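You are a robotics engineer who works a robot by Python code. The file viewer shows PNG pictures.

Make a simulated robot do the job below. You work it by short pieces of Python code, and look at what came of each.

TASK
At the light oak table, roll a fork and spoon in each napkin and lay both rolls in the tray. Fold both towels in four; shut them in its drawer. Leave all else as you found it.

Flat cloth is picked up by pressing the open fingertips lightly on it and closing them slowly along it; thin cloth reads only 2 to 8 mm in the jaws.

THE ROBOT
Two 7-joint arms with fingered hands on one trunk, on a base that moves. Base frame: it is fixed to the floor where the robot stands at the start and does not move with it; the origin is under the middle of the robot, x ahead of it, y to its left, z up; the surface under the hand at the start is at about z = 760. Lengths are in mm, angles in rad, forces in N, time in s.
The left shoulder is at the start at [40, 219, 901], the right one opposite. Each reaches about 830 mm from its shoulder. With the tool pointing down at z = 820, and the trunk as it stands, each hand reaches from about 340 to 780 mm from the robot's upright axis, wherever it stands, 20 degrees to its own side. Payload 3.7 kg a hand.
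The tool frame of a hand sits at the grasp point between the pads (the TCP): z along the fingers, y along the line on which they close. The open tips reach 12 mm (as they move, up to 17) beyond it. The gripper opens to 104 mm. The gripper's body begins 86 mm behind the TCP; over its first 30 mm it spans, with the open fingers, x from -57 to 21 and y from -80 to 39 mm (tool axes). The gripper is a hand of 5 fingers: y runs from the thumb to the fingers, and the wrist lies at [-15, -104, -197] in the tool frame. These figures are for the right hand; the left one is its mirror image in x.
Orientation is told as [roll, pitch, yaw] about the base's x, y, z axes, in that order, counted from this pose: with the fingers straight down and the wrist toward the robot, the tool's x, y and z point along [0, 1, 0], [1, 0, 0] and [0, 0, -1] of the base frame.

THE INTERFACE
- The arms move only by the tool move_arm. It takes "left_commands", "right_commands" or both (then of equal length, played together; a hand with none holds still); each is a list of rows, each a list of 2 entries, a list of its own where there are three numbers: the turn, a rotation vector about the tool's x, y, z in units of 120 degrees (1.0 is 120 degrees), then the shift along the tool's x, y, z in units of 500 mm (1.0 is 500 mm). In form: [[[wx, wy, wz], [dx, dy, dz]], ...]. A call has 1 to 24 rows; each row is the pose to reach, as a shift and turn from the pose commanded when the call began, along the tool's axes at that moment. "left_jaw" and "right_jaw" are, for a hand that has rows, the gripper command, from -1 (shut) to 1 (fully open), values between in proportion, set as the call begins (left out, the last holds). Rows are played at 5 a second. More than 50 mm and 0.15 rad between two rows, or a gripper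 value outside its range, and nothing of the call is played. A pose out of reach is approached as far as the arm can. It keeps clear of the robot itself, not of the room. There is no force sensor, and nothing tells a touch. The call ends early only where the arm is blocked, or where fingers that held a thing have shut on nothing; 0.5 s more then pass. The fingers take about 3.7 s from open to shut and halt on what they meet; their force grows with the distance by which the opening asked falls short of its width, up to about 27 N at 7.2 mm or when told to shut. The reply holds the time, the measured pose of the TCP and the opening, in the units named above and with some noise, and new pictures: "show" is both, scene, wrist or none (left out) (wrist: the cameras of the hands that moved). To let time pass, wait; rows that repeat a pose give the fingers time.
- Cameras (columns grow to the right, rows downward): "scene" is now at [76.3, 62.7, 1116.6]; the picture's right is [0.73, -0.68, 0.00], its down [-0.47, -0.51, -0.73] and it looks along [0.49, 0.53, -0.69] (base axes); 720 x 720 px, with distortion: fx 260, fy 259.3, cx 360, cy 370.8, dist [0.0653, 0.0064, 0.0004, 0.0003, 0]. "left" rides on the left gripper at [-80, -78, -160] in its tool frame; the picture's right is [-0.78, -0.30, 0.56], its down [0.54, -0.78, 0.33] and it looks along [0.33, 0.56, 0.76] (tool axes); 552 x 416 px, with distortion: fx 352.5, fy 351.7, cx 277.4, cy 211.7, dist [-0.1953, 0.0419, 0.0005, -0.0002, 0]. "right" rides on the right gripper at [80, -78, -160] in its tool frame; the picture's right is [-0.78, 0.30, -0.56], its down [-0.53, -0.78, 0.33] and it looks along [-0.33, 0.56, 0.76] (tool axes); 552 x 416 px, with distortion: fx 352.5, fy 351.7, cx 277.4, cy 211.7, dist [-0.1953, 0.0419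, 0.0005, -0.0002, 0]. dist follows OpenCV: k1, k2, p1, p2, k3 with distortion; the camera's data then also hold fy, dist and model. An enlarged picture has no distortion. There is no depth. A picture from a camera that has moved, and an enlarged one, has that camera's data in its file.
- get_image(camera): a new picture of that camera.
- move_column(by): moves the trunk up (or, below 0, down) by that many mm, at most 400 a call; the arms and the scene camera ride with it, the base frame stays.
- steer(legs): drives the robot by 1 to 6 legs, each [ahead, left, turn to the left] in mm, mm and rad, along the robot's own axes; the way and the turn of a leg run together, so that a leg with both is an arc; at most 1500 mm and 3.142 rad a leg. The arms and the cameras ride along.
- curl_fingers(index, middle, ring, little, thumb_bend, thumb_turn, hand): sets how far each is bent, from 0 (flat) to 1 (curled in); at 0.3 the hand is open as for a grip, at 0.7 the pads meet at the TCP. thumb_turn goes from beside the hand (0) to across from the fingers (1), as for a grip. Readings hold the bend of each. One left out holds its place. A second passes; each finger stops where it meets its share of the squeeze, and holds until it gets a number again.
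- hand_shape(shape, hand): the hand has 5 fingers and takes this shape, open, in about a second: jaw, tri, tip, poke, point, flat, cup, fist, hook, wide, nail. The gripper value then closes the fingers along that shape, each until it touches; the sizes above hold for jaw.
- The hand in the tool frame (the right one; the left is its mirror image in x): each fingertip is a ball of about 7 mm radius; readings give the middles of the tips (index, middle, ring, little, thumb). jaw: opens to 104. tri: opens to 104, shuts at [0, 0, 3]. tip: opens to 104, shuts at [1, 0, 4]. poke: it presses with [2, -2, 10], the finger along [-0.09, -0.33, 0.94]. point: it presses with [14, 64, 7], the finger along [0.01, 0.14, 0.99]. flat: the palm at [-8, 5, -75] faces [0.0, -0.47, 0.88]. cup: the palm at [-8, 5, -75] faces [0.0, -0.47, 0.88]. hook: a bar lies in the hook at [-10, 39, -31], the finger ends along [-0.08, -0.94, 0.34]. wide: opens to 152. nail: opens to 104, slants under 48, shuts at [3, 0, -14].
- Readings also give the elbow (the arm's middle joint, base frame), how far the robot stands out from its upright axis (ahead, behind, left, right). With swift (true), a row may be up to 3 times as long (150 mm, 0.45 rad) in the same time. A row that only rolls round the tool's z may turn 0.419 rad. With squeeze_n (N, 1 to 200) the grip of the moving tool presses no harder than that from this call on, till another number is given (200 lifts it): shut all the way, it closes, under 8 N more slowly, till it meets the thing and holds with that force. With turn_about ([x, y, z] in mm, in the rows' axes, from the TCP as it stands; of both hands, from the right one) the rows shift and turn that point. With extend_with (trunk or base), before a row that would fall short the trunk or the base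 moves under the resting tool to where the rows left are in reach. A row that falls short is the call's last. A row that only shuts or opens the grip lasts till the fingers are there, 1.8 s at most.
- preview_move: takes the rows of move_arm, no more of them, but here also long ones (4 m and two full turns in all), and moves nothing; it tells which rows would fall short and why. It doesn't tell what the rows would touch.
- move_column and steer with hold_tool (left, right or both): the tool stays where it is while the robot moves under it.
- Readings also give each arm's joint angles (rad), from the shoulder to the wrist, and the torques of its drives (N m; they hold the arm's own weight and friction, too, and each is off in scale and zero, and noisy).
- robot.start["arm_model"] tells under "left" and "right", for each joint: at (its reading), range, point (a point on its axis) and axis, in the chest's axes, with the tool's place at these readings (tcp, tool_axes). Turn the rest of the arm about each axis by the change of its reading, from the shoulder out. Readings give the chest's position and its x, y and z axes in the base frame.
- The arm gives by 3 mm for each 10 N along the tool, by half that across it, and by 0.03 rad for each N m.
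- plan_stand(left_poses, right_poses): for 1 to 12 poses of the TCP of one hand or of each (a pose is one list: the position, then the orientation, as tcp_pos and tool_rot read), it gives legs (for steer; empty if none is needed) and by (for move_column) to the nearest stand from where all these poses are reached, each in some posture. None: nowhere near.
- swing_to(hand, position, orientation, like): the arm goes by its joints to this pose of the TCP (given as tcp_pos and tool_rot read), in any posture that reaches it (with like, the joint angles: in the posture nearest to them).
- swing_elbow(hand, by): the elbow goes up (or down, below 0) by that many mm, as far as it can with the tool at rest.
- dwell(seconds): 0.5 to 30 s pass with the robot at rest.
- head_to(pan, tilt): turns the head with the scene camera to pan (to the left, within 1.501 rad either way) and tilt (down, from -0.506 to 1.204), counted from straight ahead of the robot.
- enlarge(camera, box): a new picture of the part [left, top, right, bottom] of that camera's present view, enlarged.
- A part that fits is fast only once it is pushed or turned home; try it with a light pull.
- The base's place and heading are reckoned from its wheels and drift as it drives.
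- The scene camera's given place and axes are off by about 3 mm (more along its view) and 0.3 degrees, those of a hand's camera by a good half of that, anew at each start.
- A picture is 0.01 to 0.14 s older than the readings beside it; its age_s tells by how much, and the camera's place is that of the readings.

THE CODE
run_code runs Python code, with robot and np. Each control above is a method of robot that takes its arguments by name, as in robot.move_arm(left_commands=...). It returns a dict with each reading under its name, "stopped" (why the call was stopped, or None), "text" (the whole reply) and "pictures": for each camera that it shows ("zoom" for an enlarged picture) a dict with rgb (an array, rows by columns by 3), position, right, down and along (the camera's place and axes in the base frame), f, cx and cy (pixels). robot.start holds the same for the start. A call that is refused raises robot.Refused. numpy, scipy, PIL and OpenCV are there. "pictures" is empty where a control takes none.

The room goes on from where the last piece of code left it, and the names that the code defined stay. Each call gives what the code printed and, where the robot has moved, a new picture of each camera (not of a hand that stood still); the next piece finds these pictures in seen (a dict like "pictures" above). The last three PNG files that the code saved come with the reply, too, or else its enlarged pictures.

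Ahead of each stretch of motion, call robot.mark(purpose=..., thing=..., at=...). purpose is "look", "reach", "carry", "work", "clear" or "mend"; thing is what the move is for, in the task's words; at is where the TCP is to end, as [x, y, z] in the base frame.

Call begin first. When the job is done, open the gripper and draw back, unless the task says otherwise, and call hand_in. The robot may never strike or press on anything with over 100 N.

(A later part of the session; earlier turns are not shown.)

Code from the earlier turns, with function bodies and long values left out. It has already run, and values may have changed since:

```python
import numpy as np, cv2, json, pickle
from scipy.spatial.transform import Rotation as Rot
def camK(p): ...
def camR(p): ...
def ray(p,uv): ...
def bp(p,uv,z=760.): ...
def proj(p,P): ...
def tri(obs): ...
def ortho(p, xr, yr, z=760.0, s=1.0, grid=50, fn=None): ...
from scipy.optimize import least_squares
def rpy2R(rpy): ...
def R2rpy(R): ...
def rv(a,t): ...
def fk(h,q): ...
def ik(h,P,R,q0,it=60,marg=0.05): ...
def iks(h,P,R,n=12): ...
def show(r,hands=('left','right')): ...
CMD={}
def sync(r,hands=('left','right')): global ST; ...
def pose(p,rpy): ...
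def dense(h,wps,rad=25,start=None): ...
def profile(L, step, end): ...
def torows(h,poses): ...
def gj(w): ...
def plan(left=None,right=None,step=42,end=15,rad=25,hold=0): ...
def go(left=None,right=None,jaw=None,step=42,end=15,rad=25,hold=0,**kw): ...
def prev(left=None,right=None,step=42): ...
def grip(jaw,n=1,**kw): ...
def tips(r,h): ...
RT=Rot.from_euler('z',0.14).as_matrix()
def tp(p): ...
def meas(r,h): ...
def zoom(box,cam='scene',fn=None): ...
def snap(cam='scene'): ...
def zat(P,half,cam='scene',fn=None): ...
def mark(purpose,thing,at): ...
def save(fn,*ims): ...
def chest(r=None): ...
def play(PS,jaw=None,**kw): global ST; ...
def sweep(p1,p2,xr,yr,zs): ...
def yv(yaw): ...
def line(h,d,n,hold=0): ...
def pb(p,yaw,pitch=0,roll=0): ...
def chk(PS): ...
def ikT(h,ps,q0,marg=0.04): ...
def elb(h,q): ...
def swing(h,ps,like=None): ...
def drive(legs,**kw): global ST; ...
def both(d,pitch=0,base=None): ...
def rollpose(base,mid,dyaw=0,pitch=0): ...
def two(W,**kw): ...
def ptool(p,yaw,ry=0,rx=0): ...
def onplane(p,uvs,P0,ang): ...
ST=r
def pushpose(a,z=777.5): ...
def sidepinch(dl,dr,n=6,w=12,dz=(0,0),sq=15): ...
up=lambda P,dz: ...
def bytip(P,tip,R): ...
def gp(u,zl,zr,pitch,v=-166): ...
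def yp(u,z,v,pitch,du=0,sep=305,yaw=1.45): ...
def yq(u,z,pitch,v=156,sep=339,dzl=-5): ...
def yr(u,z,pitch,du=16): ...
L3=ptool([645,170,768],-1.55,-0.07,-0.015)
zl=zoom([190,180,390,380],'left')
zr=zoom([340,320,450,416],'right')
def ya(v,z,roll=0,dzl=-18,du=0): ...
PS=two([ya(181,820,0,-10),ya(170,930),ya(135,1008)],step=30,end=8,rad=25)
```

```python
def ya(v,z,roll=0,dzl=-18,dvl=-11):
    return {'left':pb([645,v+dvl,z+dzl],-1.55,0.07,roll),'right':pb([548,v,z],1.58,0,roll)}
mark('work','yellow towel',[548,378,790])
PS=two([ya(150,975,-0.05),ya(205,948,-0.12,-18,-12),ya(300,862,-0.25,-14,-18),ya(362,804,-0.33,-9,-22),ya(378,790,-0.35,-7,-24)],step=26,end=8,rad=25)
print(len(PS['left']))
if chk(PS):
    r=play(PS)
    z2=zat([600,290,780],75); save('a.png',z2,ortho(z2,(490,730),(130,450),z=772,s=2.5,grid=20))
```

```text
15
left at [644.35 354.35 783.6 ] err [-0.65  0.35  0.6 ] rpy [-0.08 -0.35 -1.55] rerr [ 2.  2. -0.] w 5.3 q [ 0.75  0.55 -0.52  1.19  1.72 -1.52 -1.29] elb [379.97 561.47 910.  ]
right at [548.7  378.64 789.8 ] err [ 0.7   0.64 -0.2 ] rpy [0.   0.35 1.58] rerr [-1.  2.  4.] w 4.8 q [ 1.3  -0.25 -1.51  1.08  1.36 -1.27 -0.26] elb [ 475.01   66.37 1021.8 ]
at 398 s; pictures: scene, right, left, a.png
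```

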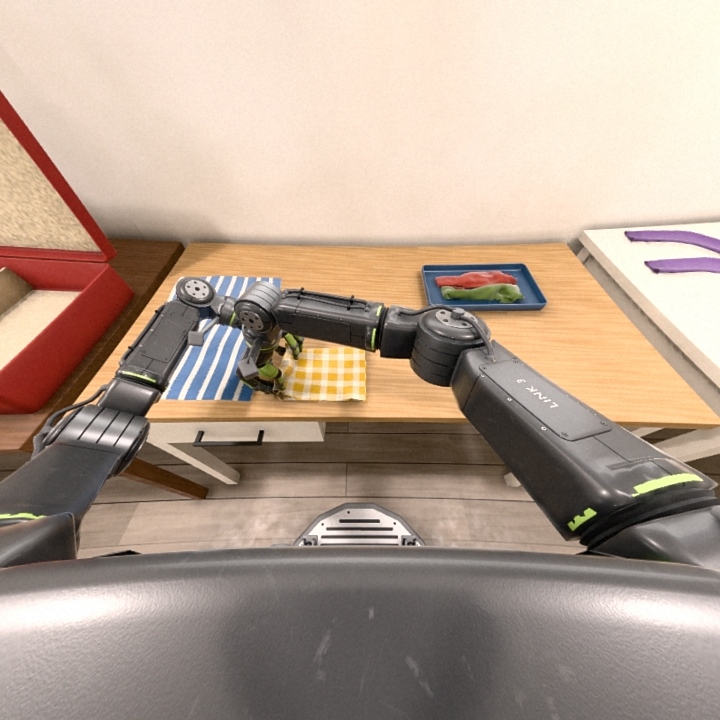

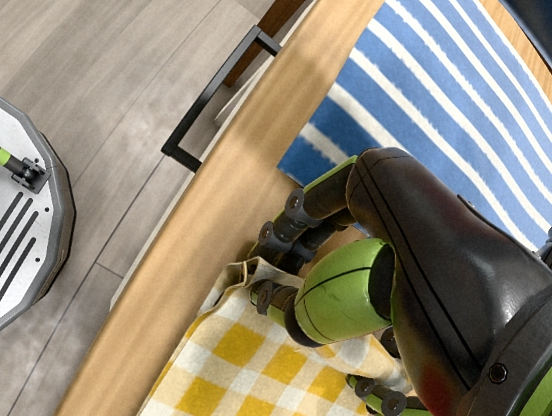

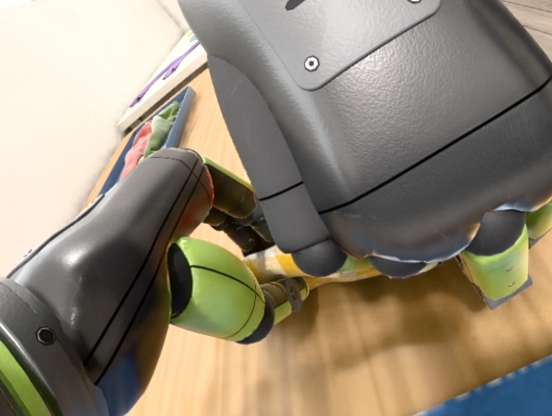

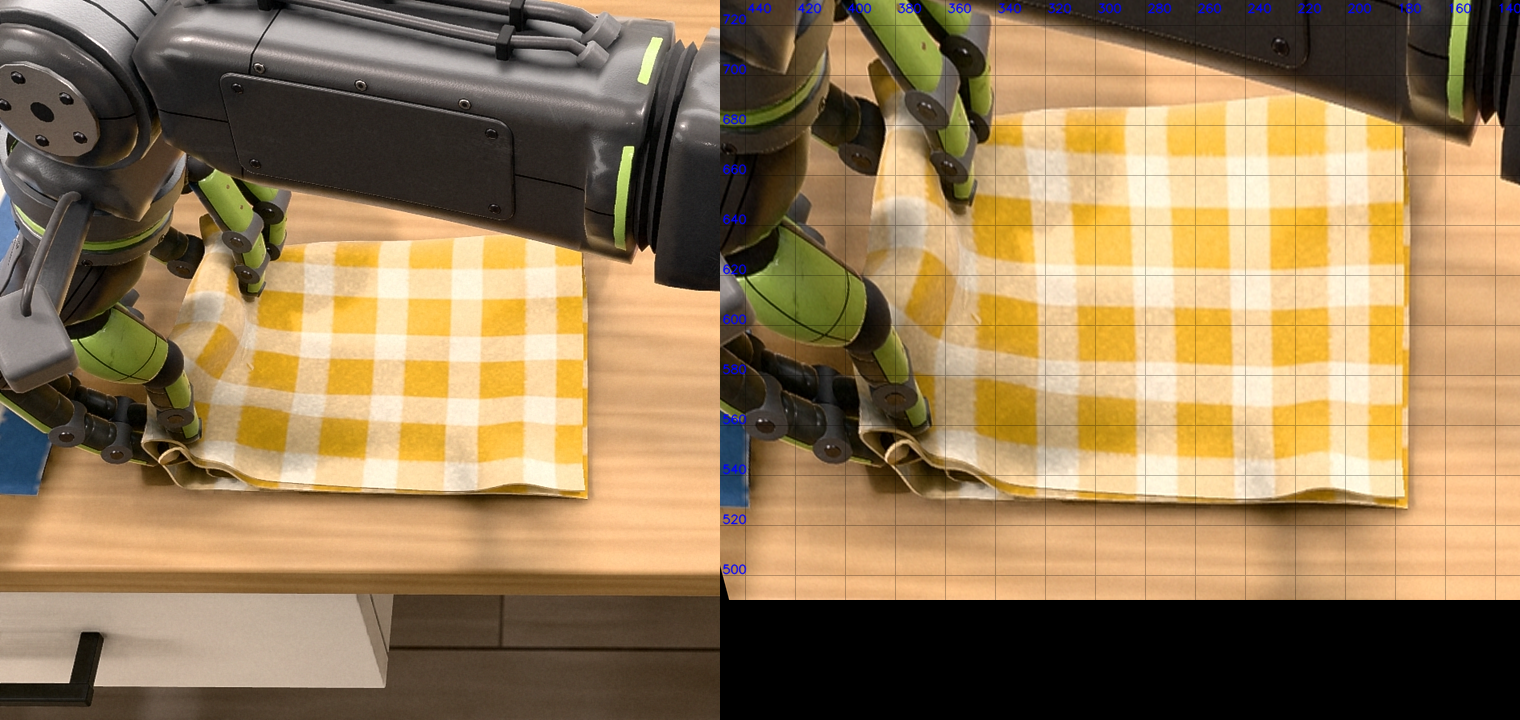

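```python
mark('clear','yellow towel',[548,400,840])
Ws=[ya(v,z,ro,-7,-22) for v,z,ro in ((380,789,-0.35),(383,789,-0.35),(386,789,-0.34),(389,789,-0.32),(392,789,-0.3),(395,789,-0.28),(398,790,-0.26),(400,794,-0.24),(401,805,-0.2),(401,822,-0.14),(400,838,-0.08))]
PS={h:[w[h] for w in Ws] for h in ('left','right')}
if chk(PS):
    r=play(PS,jaw={'left':56,'right':50},squeeze_n=200)
    z2=zat([600,290,780],75); save('a.png',z2,ortho(z2,(490,730),(130,450),z=772,s=2.5,grid=20))
```

```text
left at [644.17 377.4  831.3 ] err [-0.83 -0.6   0.3 ] rpy [-0.08 -0.08 -1.55] rerr [-6.  5. -0.] w 55.7 q [ 0.89  0.61 -0.61  1.34  1.58 -1.62 -1.05] elb [397.53 577.17 944.1 ]
right at [548.78 399.93 837.6 ] err [ 0.78 -0.07 -0.4 ] rpy [-0.    0.08  1.59] rerr [-5. -3.  5.] w 50.4 q [ 1.38 -0.12 -1.52  1.27  1.49 -1.04 -0.23] elb [ 490.46   26.92 1043.1 ]
at 401 s; pictures: scene, right, left, a.png
```

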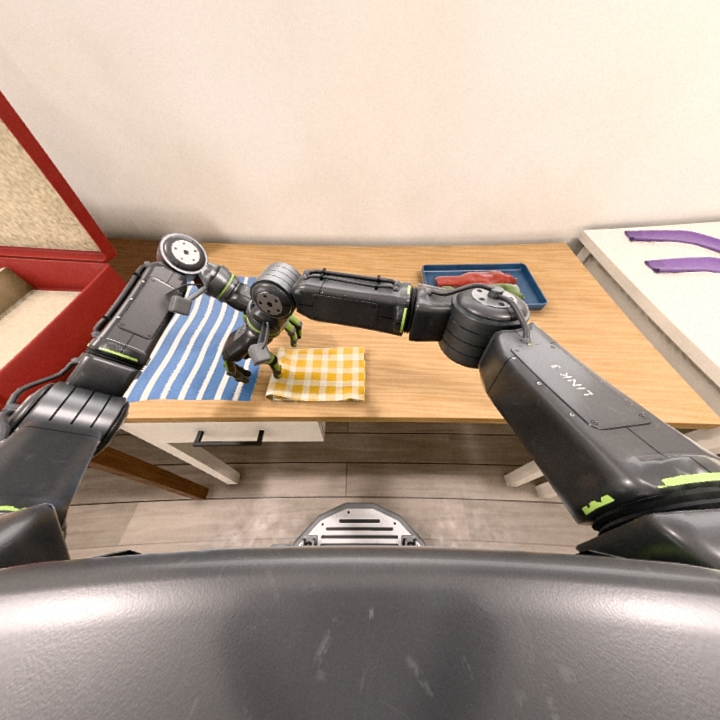

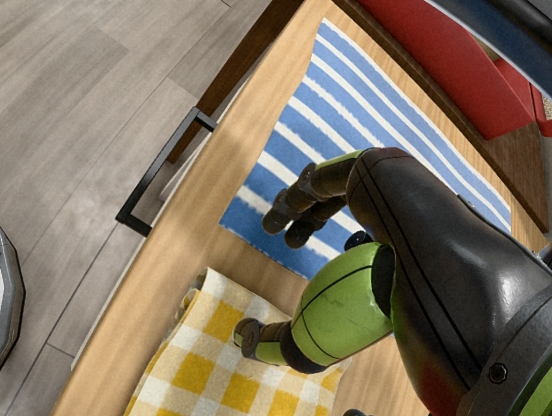

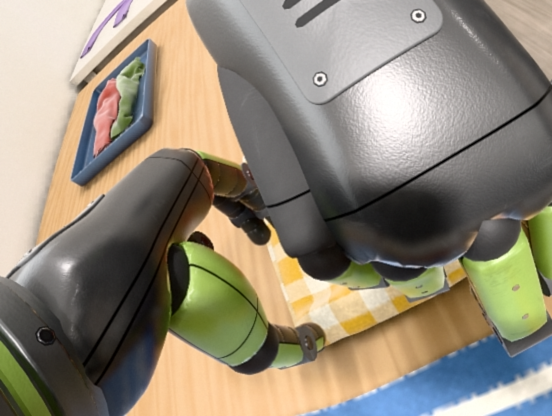

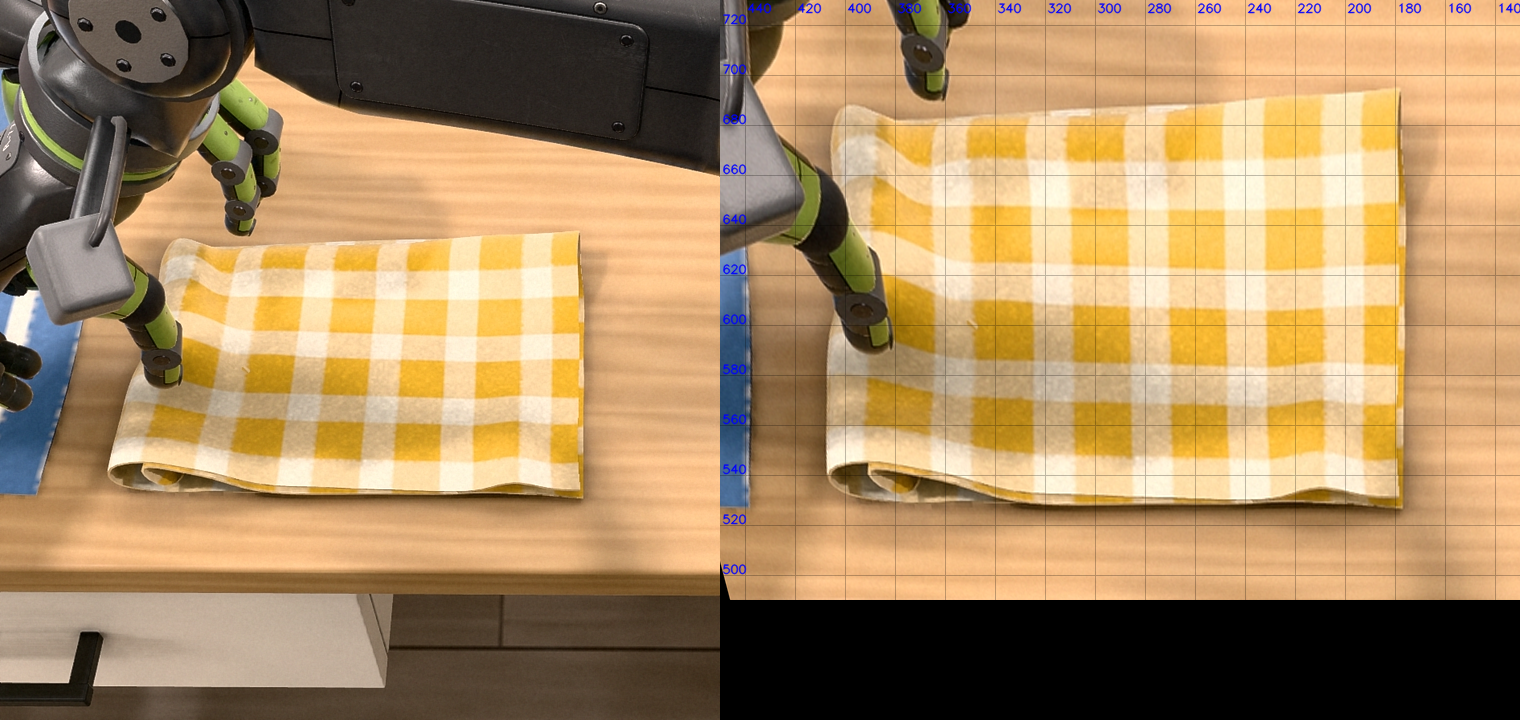

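```python
ps=snap('scene');pr=snap('right')
zs=zoom([0,60,300,460]);zr=zoom([250,0,552,230],'right')
save('a.png',zs,zr)
print(bp(ps,[(99,404),(251,402),(280,278),(180,277)],767))
print('table corners',bp(ps,[(62,421),(186,243)],765))
```

```text
[[525.12 756.67 767.  ]
 [527.8  438.37 767.  ]
 [993.76 455.76 767.  ]
 [985.09 769.9  767.  ]]
table corners [[ 487.58  804.23  765.  ]
 [1187.25  825.17  765.  ]]
at 401 s; pictures: a.png
```

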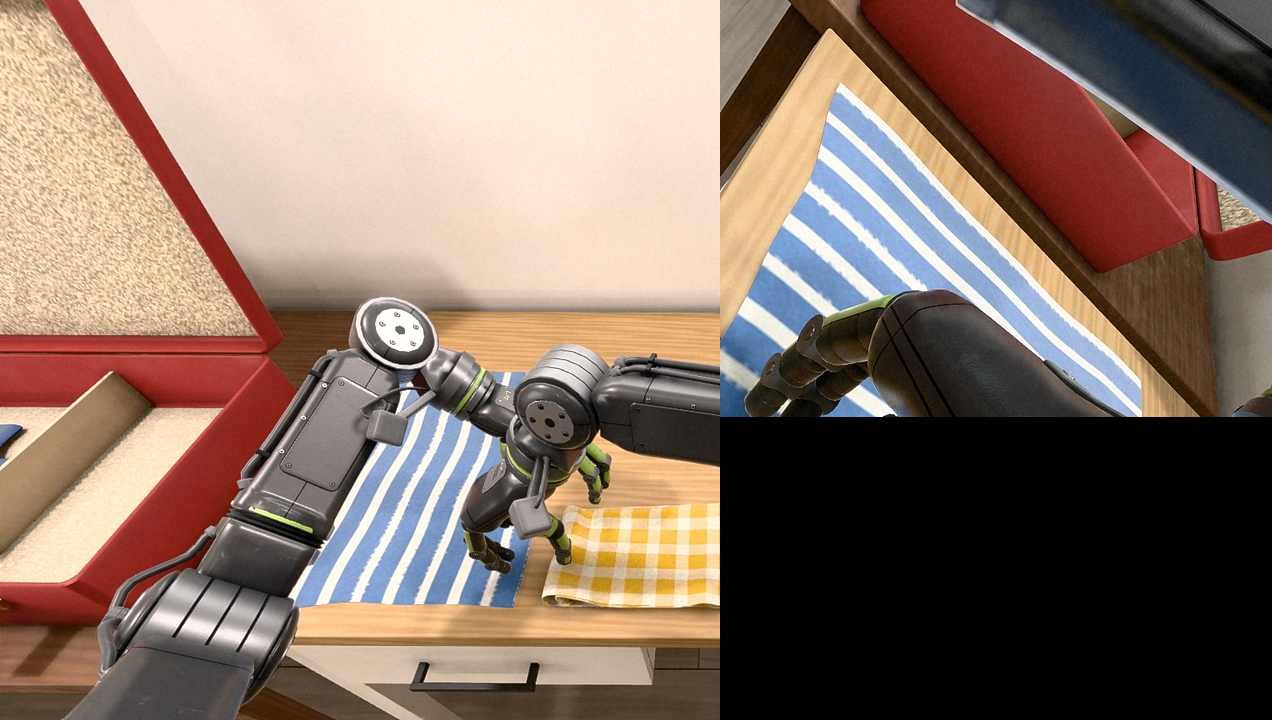

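```python
print('rim far-right corner',tri([(zs,(268,355)),(zr,(478,235))]))
print('bottom far-right',bp(zr,(378,272),760),'bottom near-right',bp(zr,(143,20),760))
for z in (870,890,910): print(z,'rim near-right',bp(zs,(70,582),z),'far-right',bp(zs,(268,355),z))
print('handle',bp(zs,[(415,687),(532,688)],685), 'handle r-cam',tri([(zs,(532,688)),(pr,(120,220))]),tri([(zs,(415,687)),(pr,(195,110))]))
print('handle root',tri([(zs,(533,666)),(pr,(148,232))]),tri([(zs,(421,666)),(pr,(213,126))]))
print('front right-bottom',tri([(zs,(653,684)),(pr,(72,370))]))
```

```text
rim far-right corner (array([898.21, 868.08, 858.53]), [5.134882235362695, 5.134882235362578])
bottom far-right [892.88 877.14 760.  ] bottom near-right [507.48 866.8  760.  ]
870 rim near-right [500.22 844.72 870.  ] far-right [887.85 850.88 870.  ]
890 rim near-right [488.04 814.22 890.  ] far-right [857.67 820.1  890.  ]
910 rim near-right [475.86 783.73 910.  ] far-right [827.48 789.32 910.  ]
handle [[460.75 575.06 685.  ]
 [460.27 427.25 685.  ]] handle r-cam (array([463.92, 431.33, 674.84]), [0.1321861892817235, 0.13218618928163003]) (array([461.65, 576.79, 683.17]), [0.5186473116660638, 0.5186473116662619])
handle root (array([491.25, 434.27, 680.6 ]), [0.023743375265456862, 0.023743375265522757]) (array([488.42, 576.31, 683.42]), [1.7708434237305248, 1.7708434237306083])
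front right-bottom (array([501.2 , 288.99, 589.92]), [0.5293002604594423, 0.5293002604595356])
at 401 s; pictures: none, as the robot has not moved
```

```python
RNG={h:np.array(robot.start['arm_model'][h]['range']) for h in ('left','right')}
def ike(h,ps,c,ez,q0):
    p=ps[0]-np.array(c,float)
    def res(q):
        a=fk(h,q);return np.r_[(a[0]-p),300*Rot.from_matrix(a[1]@ps[1].T).as_rotvec(),0.02*(a[2][3][2]+c[2]-ez)]
    s=least_squares(res,np.clip(q0,RNG[h][:,0]+0.06,RNG[h][:,1]-0.06),bounds=(RNG[h][:,0]+0.05,RNG[h][:,1]-0.05))
    a=fk(h,s.x);return s.x,np.linalg.norm(res(s.x)[:6]),a[2][3]+c,a[2][5]+c
q0=np.array([0.8,0.6,-0.7,1.5,0.6,-1.3,0.6])
for c in ([200,520,1100],[200,600,1100],[200,520,1180]):
  for ps in (pose([753,737,770],[0,0,-0.1]),pose([530,737,780],[0,-0.3,-0.1])):
    for ez in (900,1000,1100):
        q,e,E,Wr=ike('left',ps,np.array(c,float),ez,q0);print(c,ps[0][0],ez,'err %.1f'%e,E.round(),Wr.round(),q.round(2))
```

```text
[200, 520, 1100] 753.0 900 err 0.0 [410. 916. 900.] [651. 762. 967.] [ 0.64  0.63 -0.65  1.7   0.56 -1.28  0.52]
[200, 520, 1100] 753.0 1000 err 0.0 [ 439.  963. 1000.] [651. 762. 967.] [ 1.08  0.85 -1.32  1.7   0.75 -1.02  0.88]
[200, 520, 1100] 753.0 1100 err 0.0 [ 472.  954. 1100.] [651. 762. 967.] [ 1.61  0.81 -2.06  1.7   0.84 -0.75  1.23]
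[200, 520, 1100] 530.0 900 err 27.3 [175. 976. 901.] [390. 777. 916.] [-0.4   0.87 -0.28  2.46 -0.05 -0.95  0.87]
[200, 520, 1100] 530.0 1000 err 27.3 [ 268. 1033.  988.] [390. 777. 916.] [ 0.15  1.25 -0.98  2.46 -0.25 -1.03  1.45]
[200, 520, 1100] 530.0 1100 err 27.4 [ 382. 1021. 1078.] [390. 777. 916.] [ 1.52  1.14 -2.52  2.46 -0.37 -1.19  1.99]
[200, 600, 1100] 753.0 900 err 0.0 [442. 958. 900.] [651. 762. 967.] [ 0.74  0.5  -0.82  1.69  0.46 -1.35  0.7 ]
[200, 600, 1100] 753.0 1000 err 0.0 [ 480.  999. 1000.] [651. 762. 967.] [ 1.16  0.67 -1.44  1.69  0.68 -1.12  1.07]
[200, 600, 1100] 753.0 1100 err 0.0 [ 511.  984. 1100.] [651. 762. 967.] [ 1.6   0.61 -2.05  1.69  0.81 -0.85  1.41]
[200, 600, 1100] 530.0 900 err 24.3 [ 322. 1046.  896.] [388. 761. 919.] [ 0.35  0.86 -1.21  2.46 -0.3  -1.43  1.29]
[200, 600, 1100] 530.0 1000 err 24.3 [ 438. 1040.  992.] [388. 761. 919.] [ 1.1   0.83 -2.03  2.46 -0.21 -1.56  1.81]
[200, 600, 1100] 530.0 1100 err 24.4 [ 517.  972. 1077.] [388. 761. 919.] [ 1.54  0.54 -2.52  2.46 -0.07 -1.63  2.27]
[200, 520, 1180] 753.0 900 err 0.0 [369. 811. 900.] [651. 762. 967.] [ 0.37  0.24 -0.19  1.55  0.25 -1.22  0.09]
[200, 520, 1180] 753.0 1000 err 0.0 [ 414.  932. 1000.] [651. 762. 967.] [ 0.72  0.71 -1.01  1.55  0.56 -0.98  0.72]
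[200, 520, 1180] 753.0 1100 err 0.0 [ 465.  947. 1100.] [651. 762. 967.] [ 1.24  0.78 -1.8   1.55  0.66 -0.73  1.17]
[200, 520, 1180] 530.0 900 err 0.0 [ 90. 704. 903.] [374. 768. 938.] [-0.56 -0.12  0.19  2.33  0.34 -0.87 -0.42]
[200, 520, 1180] 530.0 1000 err 0.0 [ 200.  996. 1000.] [374. 768. 938.] [-0.3   0.99 -0.62  2.33 -0.39 -0.91  1.24]
[200, 520, 1180] 530.0 1100 err 0.0 [ 378. 1012. 1100.] [374. 768. 938.] [ 1.12  1.09 -2.28  2.33 -0.51 -1.24  1.99]
at 401 s; pictures: none, as the robot has not moved
```

```python
mark('reach','blue towel',[720,470,835])
PS=plan(left=[pose([690,385,835],[0,0,-1.3]),pose([720,392,835],[0,0,-0.1])],right=[pose([545,270,842],[0,0,1.35]),pose([720,125,838],[0,0,0.12])],step=40,end=12,rad=40)
print(len(PS['left']))
if chk(PS):
    r=play(PS,jaw={'left':50,'right':50})
    if not r['stopped']:
        r=drive([[0,345,0]]); sync(ST)
        z2=zat([740,600,770],125)
        save('a.png',z2,ortho(z2,(480,1030),(400,820),z=767,s=1.5))
        print(RT.T@np.array(ST['left_elbow']),meas(ST,'left')[0],meas(ST,'right')[0])
```

```text
15
left at [719.81 392.5  835.6 ] err [-0.19  0.5   0.6 ] rpy [-0.   0.  -0.1] rerr [-3.  3.  0.] w 49.6 q [ 0.82  0.58 -0.66  1.67  0.63 -1.42  0.51] elb [389.42 571.25 928.  ]
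right at [720.57 124.87 838.2 ] err [ 0.57 -0.13  0.2 ] rpy [0.   0.   0.12] rerr [-0.  3.  2.] w 50.4 q [ 1.35  0.47 -1.46  1.59  0.81 -1.25  1.08] elb [ 469.66 -157.18 1037.  ]
None base [140.6  522.59   0.  ] hd 0.00799999999999998 chest [ 141.63  526.29 1100.1 ] {'left': array([-4.19,  0.97,  0.2 ]), 'right': array([-3.72,  0.61,  0.2 ])} 49.6 50.4
[386.2  905.97 927.9 ] [716.32 730.29 835.2 ] [717.32 462.93 838.2 ]
at 407 s; pictures: scene, right, left, a.png
```

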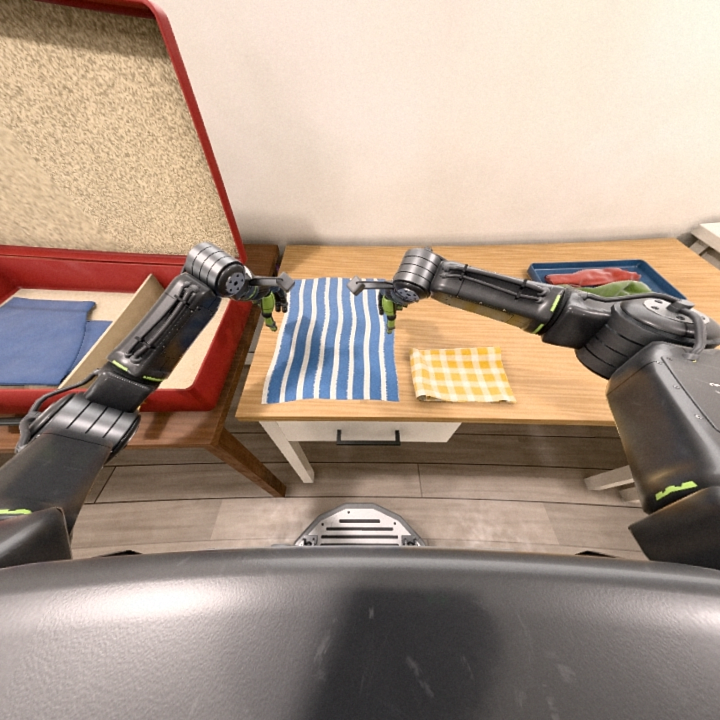

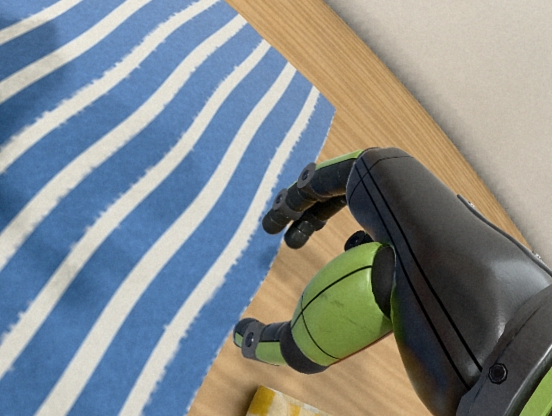

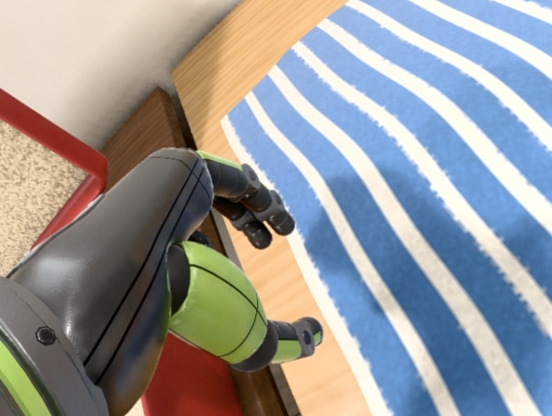

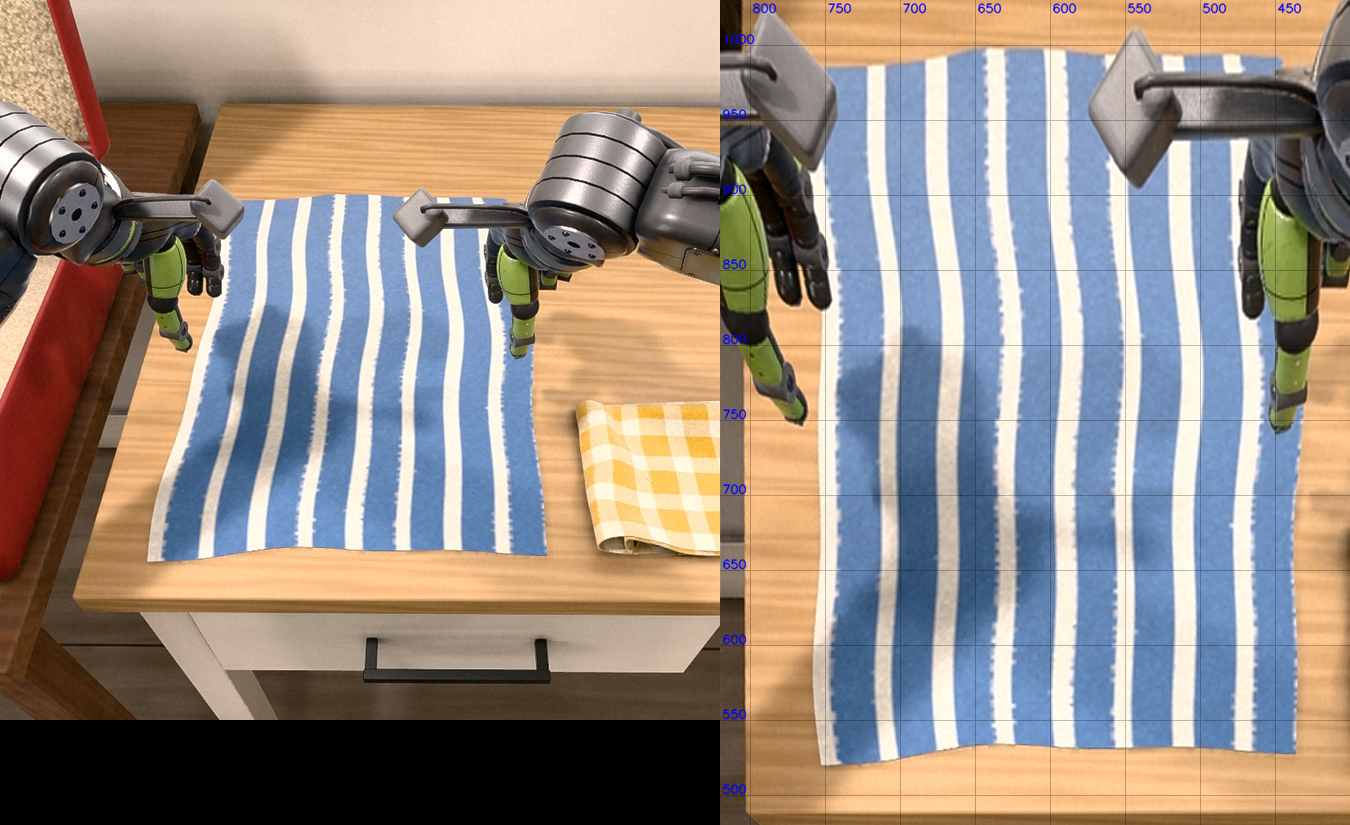

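```python
L2=ptool([747,726,768],-0.03,0,-0.02); R2=ptool([758.5,458.5,774],0.08,0,-0.02)
mark('reach','blue towel',R2[0])
PS=plan(left=[up(L2,25),up(L2,2)],right=[up(R2,25),up(R2,2)],step=22,end=5,rad=15)
PS['left']+= [L2];PS['right']+=[R2]
if chk(PS):
    r=play(PS,jaw={'left':50,'right':50})
    print(tips(ST,'left')[[0,1,4]],tips(ST,'right')[[0,1,4]])
```

```text
left at [746.8  724.48 768.9 ] err [-0.2  -1.52  0.9 ] rpy [-0.   -0.02 -0.03] rerr [-3.  2. -2.] w 49.6 q [ 0.77  0.5  -0.7   1.47  0.49 -1.24  0.54] elb [385.95 881.97 907.1 ]
right at [758.26 457.47 775.3 ] err [-0.24 -1.03  1.3 ] rpy [ 0.   -0.02  0.08] rerr [5. 2. 1.] w 50.7 q [ 1.24  0.38 -1.48  1.34  0.72 -1.08  1.05] elb [ 467.15  204.82 1006.1 ]
[[778.39 715.65 766.2 ]
 [778.81 732.55 767.24]
 [714.97 725.49 765.63]] [[790.37 469.33 771.54]
 [790.82 451.3  772.33]
 [725.61 455.14 771.11]]
at 410 s; pictures: scene, right, left
```

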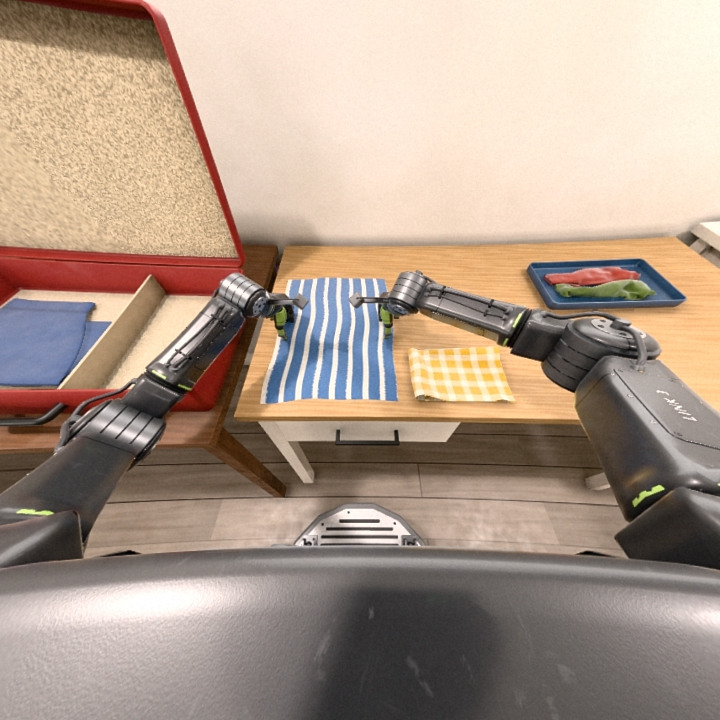

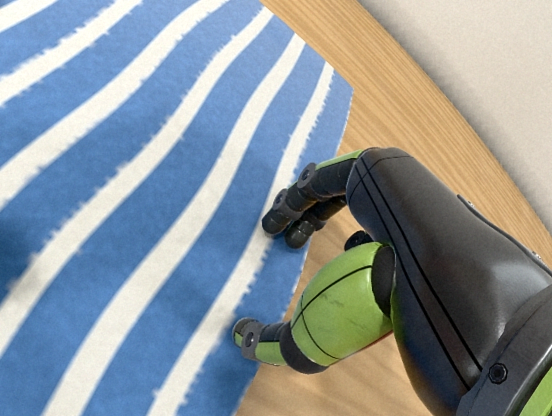

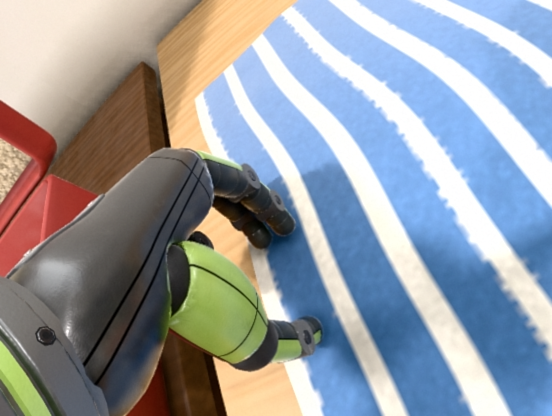

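```python
mark('work','blue towel',R2[0])
r=sidepinch(0,0,n=7,w=13,dz=(-1.2,-0.8))
print(tips(ST,'left')[[0,1,4]],tips(ST,'right')[[0,1,4]])
zr=zoom([160,160,400,400],'right');zl=zoom([170,160,410,400],'left');save('b.png',zl,zr)
z2=zat([740,600,770],125)
save('a.png',ortho(z2,(480,1030),(400,820),z=767,s=1.5))
```

```text
STOPPED stopped in row 7 (left hand): the held thing left the tool; the commanded pose is now the measured one
clock: 412.6
left_tcp_pos: [639.0, 822.3, 768.7]
left_tool_rot: [-0.004, -0.019, 0.108]
left_gripper_width: 15.7
left_shape: tri
left_bend: [0.62, 0.65, 0.95, 0.96, 0.63, 1.0]
left_fingertips: [[-9.1, 16.3, 5.2], [8.7, 13.6, 4.1], [25.5, -7.0, -54.1], [35.3, -8.6, -61.3], [0.0, -16.7, 2.7]]
left_joint angles: [0.77, 0.497, -0.7, 1.471, 0.49, -1.239, 0.538]
left_joint torques: [9.28, 5.24, 4.0, 5.39, -0.23, 0.22, 0.14]
left_elbow: [259.1, 927.2, 907.1]
right_tcp_pos: [687.2, 558.8, 774.0]
right_tool_rot: [0.005, -0.021, 0.221]
right_gripper_width: 10.1
right_shape: tri
right_bend: [0.69, 0.69, 
left at [747.49 725.09 768.7 ] err [0. 0. 0.] rpy [-0.   -0.02 -0.03] rerr [0. 0. 0.] w 15.7 q [ 0.77  0.5  -0.7   1.47  0.49 -1.24  0.54] elb [385.95 881.97 907.1 ]
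right at [758.45 457.44 774.  ] err [0. 0. 0.] rpy [ 0.   -0.02  0.08] rerr [0. 0. 0.] w 10.1 q [ 1.24  0.38 -1.48  1.34  0.71 -1.08  1.05] elb [ 467.04  204.73 1005.1 ]
[[763.59 715.45 763.85]
 [761.44 733.33 764.82]
 [730.86 725.61 765.68]] [[767.75 467.03 771.85]
 [768.25 450.02 771.15]
 [748.91 456.98 771.5 ]]
at 413 s; pictures: scene, right, left, b.png, a.png
```

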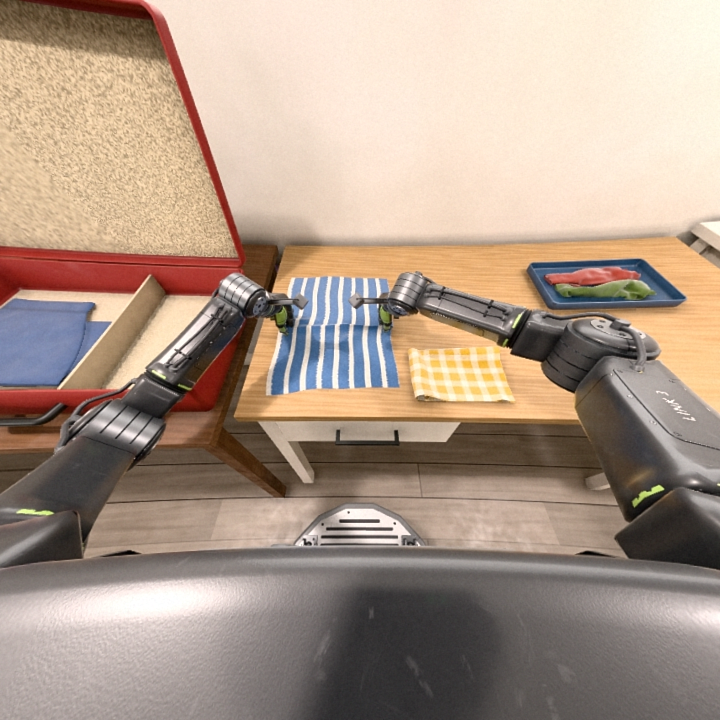

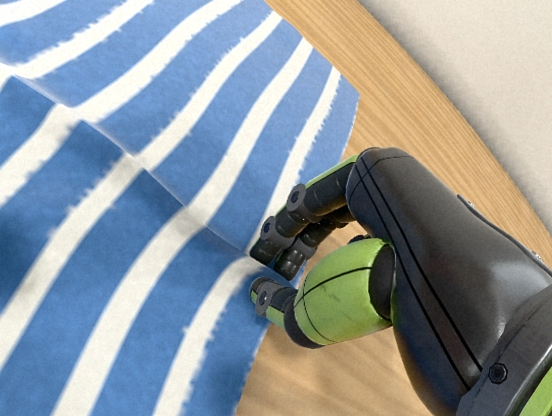

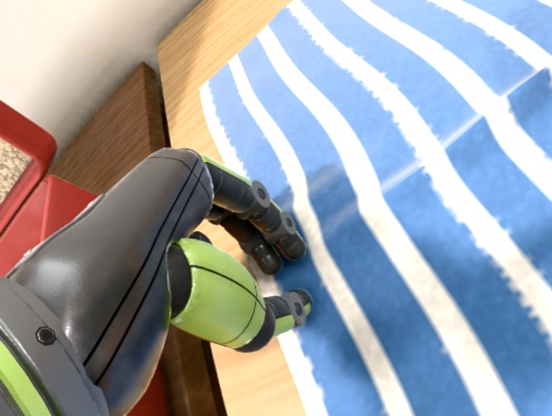

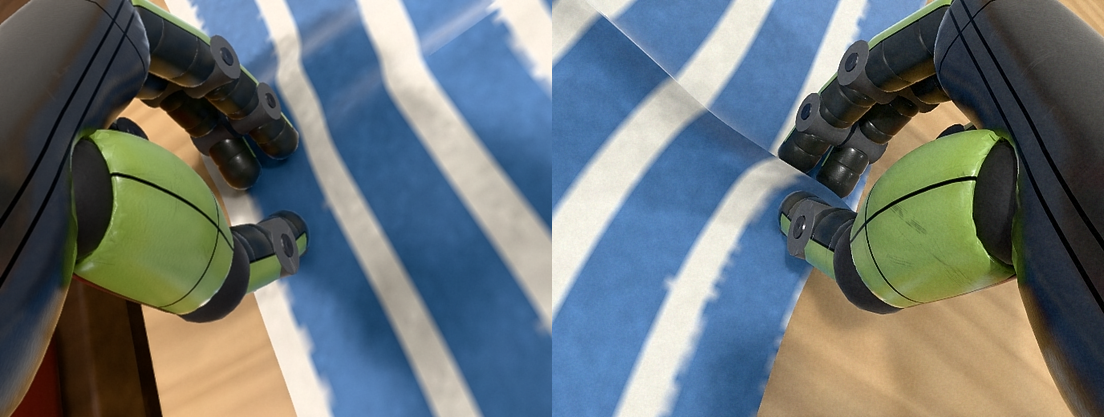

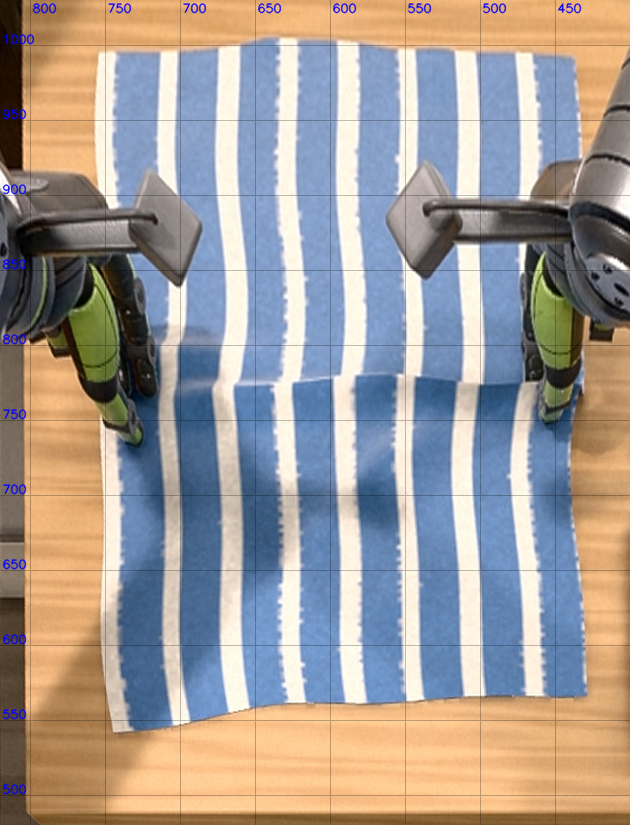

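```python
L2=ptool([763.5,724,766.5],-0.03,0,0.0); R2=ptool([777.5,459,772.3],0.08,0,0.0)
mark('mend','blue towel',R2[0])
pl0=CMD['left'][0];pr0=CMD['right'][0]
PS={'left':[(pl0+(L2[0]-pl0)*np.array([t,t,0])+np.array([0,0,dz]),L2[1]) for t,dz in ((0,5),(0.1,9),(0.3,10),(0.55,10),(0.8,9),(1,7),(1,5))],
    'right':[(pr0+(R2[0]-pr0)*np.array([t,t,0])+np.array([0,0,dz]),R2[1]) for t,dz in ((0.1,3),(0.25,6),(0.45,7),(0.65,7),(0.85,7),(1,6),(1,5))]}
r=play(PS,jaw={'left':50,'right':46},squeeze_n=200)
z2=zat([740,600,770],125)
save('a.png',ortho(z2,(480,1030),(400,820),z=767,s=1.5))
print(tips(ST,'left')[[0,1,4]],tips(ST,'right')[[0,1,4]])
```

```text
left at [763.76 723.7  773.3 ] err [ 0.26 -0.3  -0.4 ] rpy [-0.    0.   -0.03] rerr [-2.  2. -2.] w 49.8 q [ 0.83  0.46 -0.7   1.38  0.51 -1.24  0.5 ] elb [400.52 870.73 915.  ]
right at [777.98 459.13 778.6 ] err [ 0.48  0.13 -0.4 ] rpy [-0.   -0.    0.08] rerr [-2. -1.  2.] w 46.5 q [ 1.26  0.33 -1.46  1.22  0.77 -1.06  0.97] elb [ 473.6   221.18 1010.1 ]
[[795.16 714.09 769.25]
 [796.12 731.56 768.92]
 [730.09 725.28 770.47]] [[807.35 470.57 774.31]
 [808.13 453.67 775.05]
 [746.73 456.05 775.07]]
at 415 s; pictures: scene, right, left, a.png
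```

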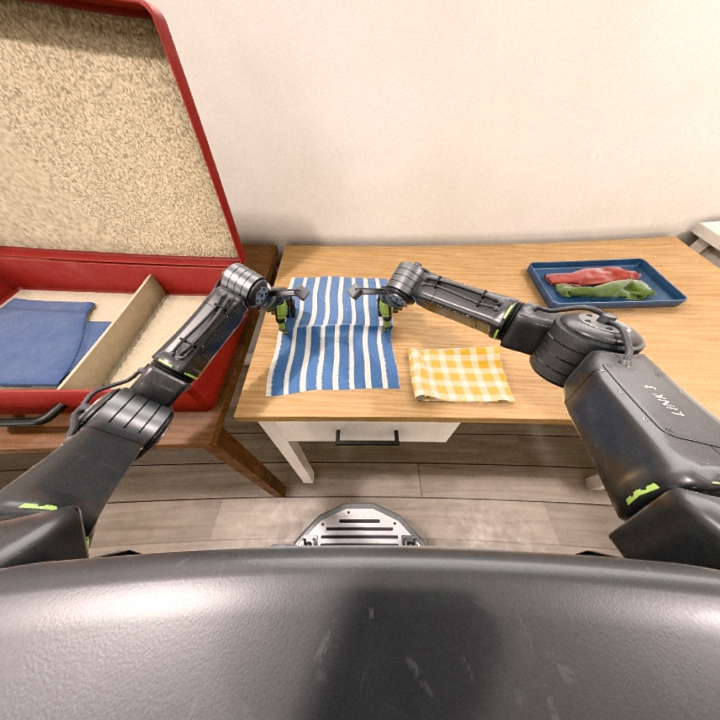

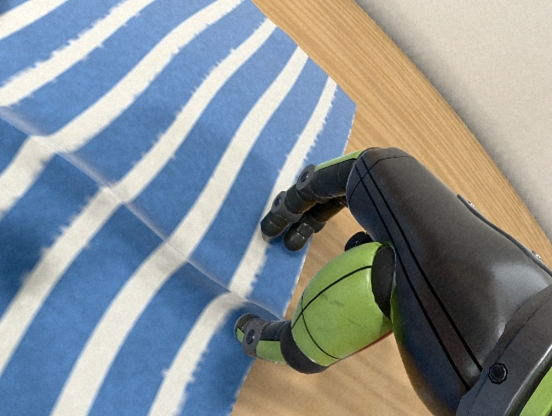

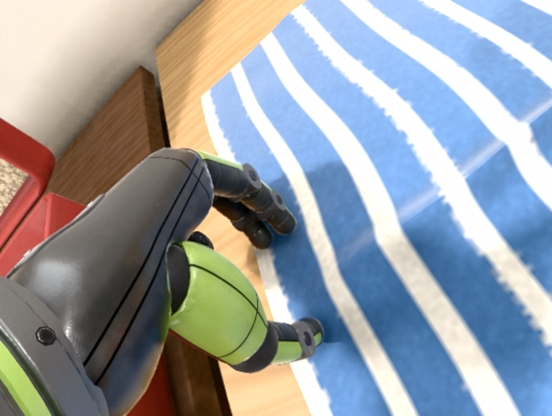

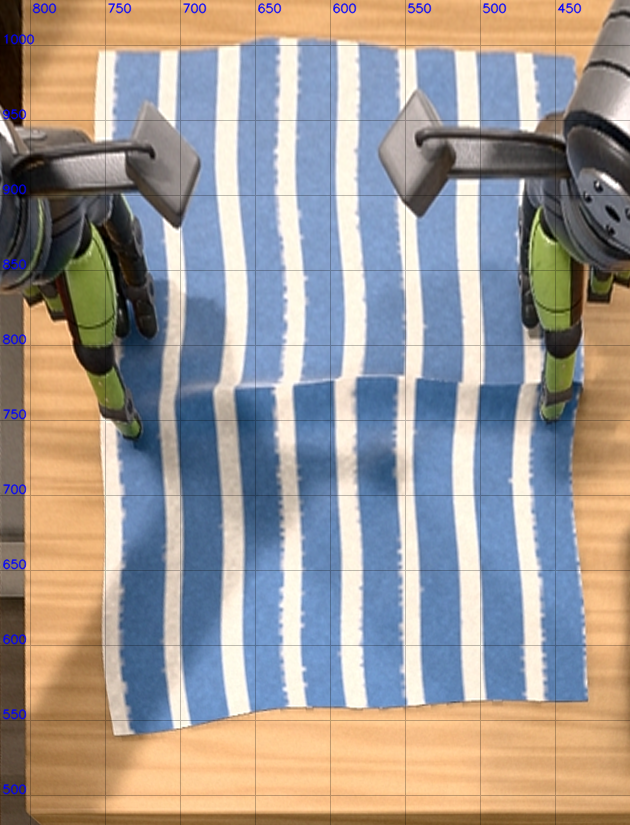

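```python
L2=ptool([762,724,766],-0.03,0,-0.004); R2=ptool([776,459,771.8],0.08,0,-0.004)
mark('work','blue towel',R2[0])
r=play({'left':[up(L2,3),L2],'right':[up(R2,3),R2]})
print(tips(ST,'left')[[0,1,4]],tips(ST,'right')[[0,1,4]])
r=sidepinch(0,0,n=7,w=13,dz=(0,0))
print(tips(ST,'left')[[0,1,4]],tips(ST,'right')[[0,1,4]])
zr=zoom([160,160,400,400],'right');zl=zoom([170,160,410,400],'left');save('b.png',zl,zr)
z2=zat([740,600,770],125)
save('a.png',ortho(z2,(480,1030),(400,820),z=767,s=1.5))
```

```text
left at [762.36 723.8  768.3 ] err [ 0.36 -0.2   2.3 ] rpy [-0.   -0.01 -0.03] rerr [-3. -3. -2.] w 50.1 q [ 0.81  0.46 -0.7   1.38  0.5  -1.22  0.5 ] elb [397.55 871.15 912.1 ]
right at [776.17 459.18 774.7 ] err [0.17 0.18 2.9 ] rpy [-0.   -0.01  0.08] rerr [-1. -3.  2.] w 46.8 q [ 1.25  0.33 -1.46  1.22  0.75 -1.05  0.98] elb [ 472.72  221.4  1007.  ]
[[793.8  714.18 764.55]
 [794.76 731.65 764.2 ]
 [728.71 725.37 765.16]] [[805.56 470.62 770.6 ]
 [807.02 454.09 771.32]
 [744.94 456.11 770.98]]
left at [762.57 723.87 767.9 ] err [ 0.57 -0.13  1.9 ] rpy [-0.   -0.01 -0.03] rerr [-3. -5. -0.] w 6.2 q [ 0.81  0.46 -0.7   1.38  0.5  -1.22  0.5 ] elb [397.54 871.05 910.8 ]
right at [776.4  459.35 774.6 ] err [0.4  0.35 2.8 ] rpy [-0.   -0.    0.08] rerr [-1. -1.  2.] w 7.8 q [ 1.25  0.33 -1.46  1.22  0.75 -1.05  0.98] elb [ 472.72  221.4  1007.  ]
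[[767.94 715.09 764.28]
 [769.67 732.95 765.03]
 [751.21 724.6  765.3 ]] [[784.44 467.94 770.54]
 [787.07 451.7  771.96]
 [766.63 459.85 772.35]]
at 418 s; pictures: scene, right, left, b.png, a.png
```

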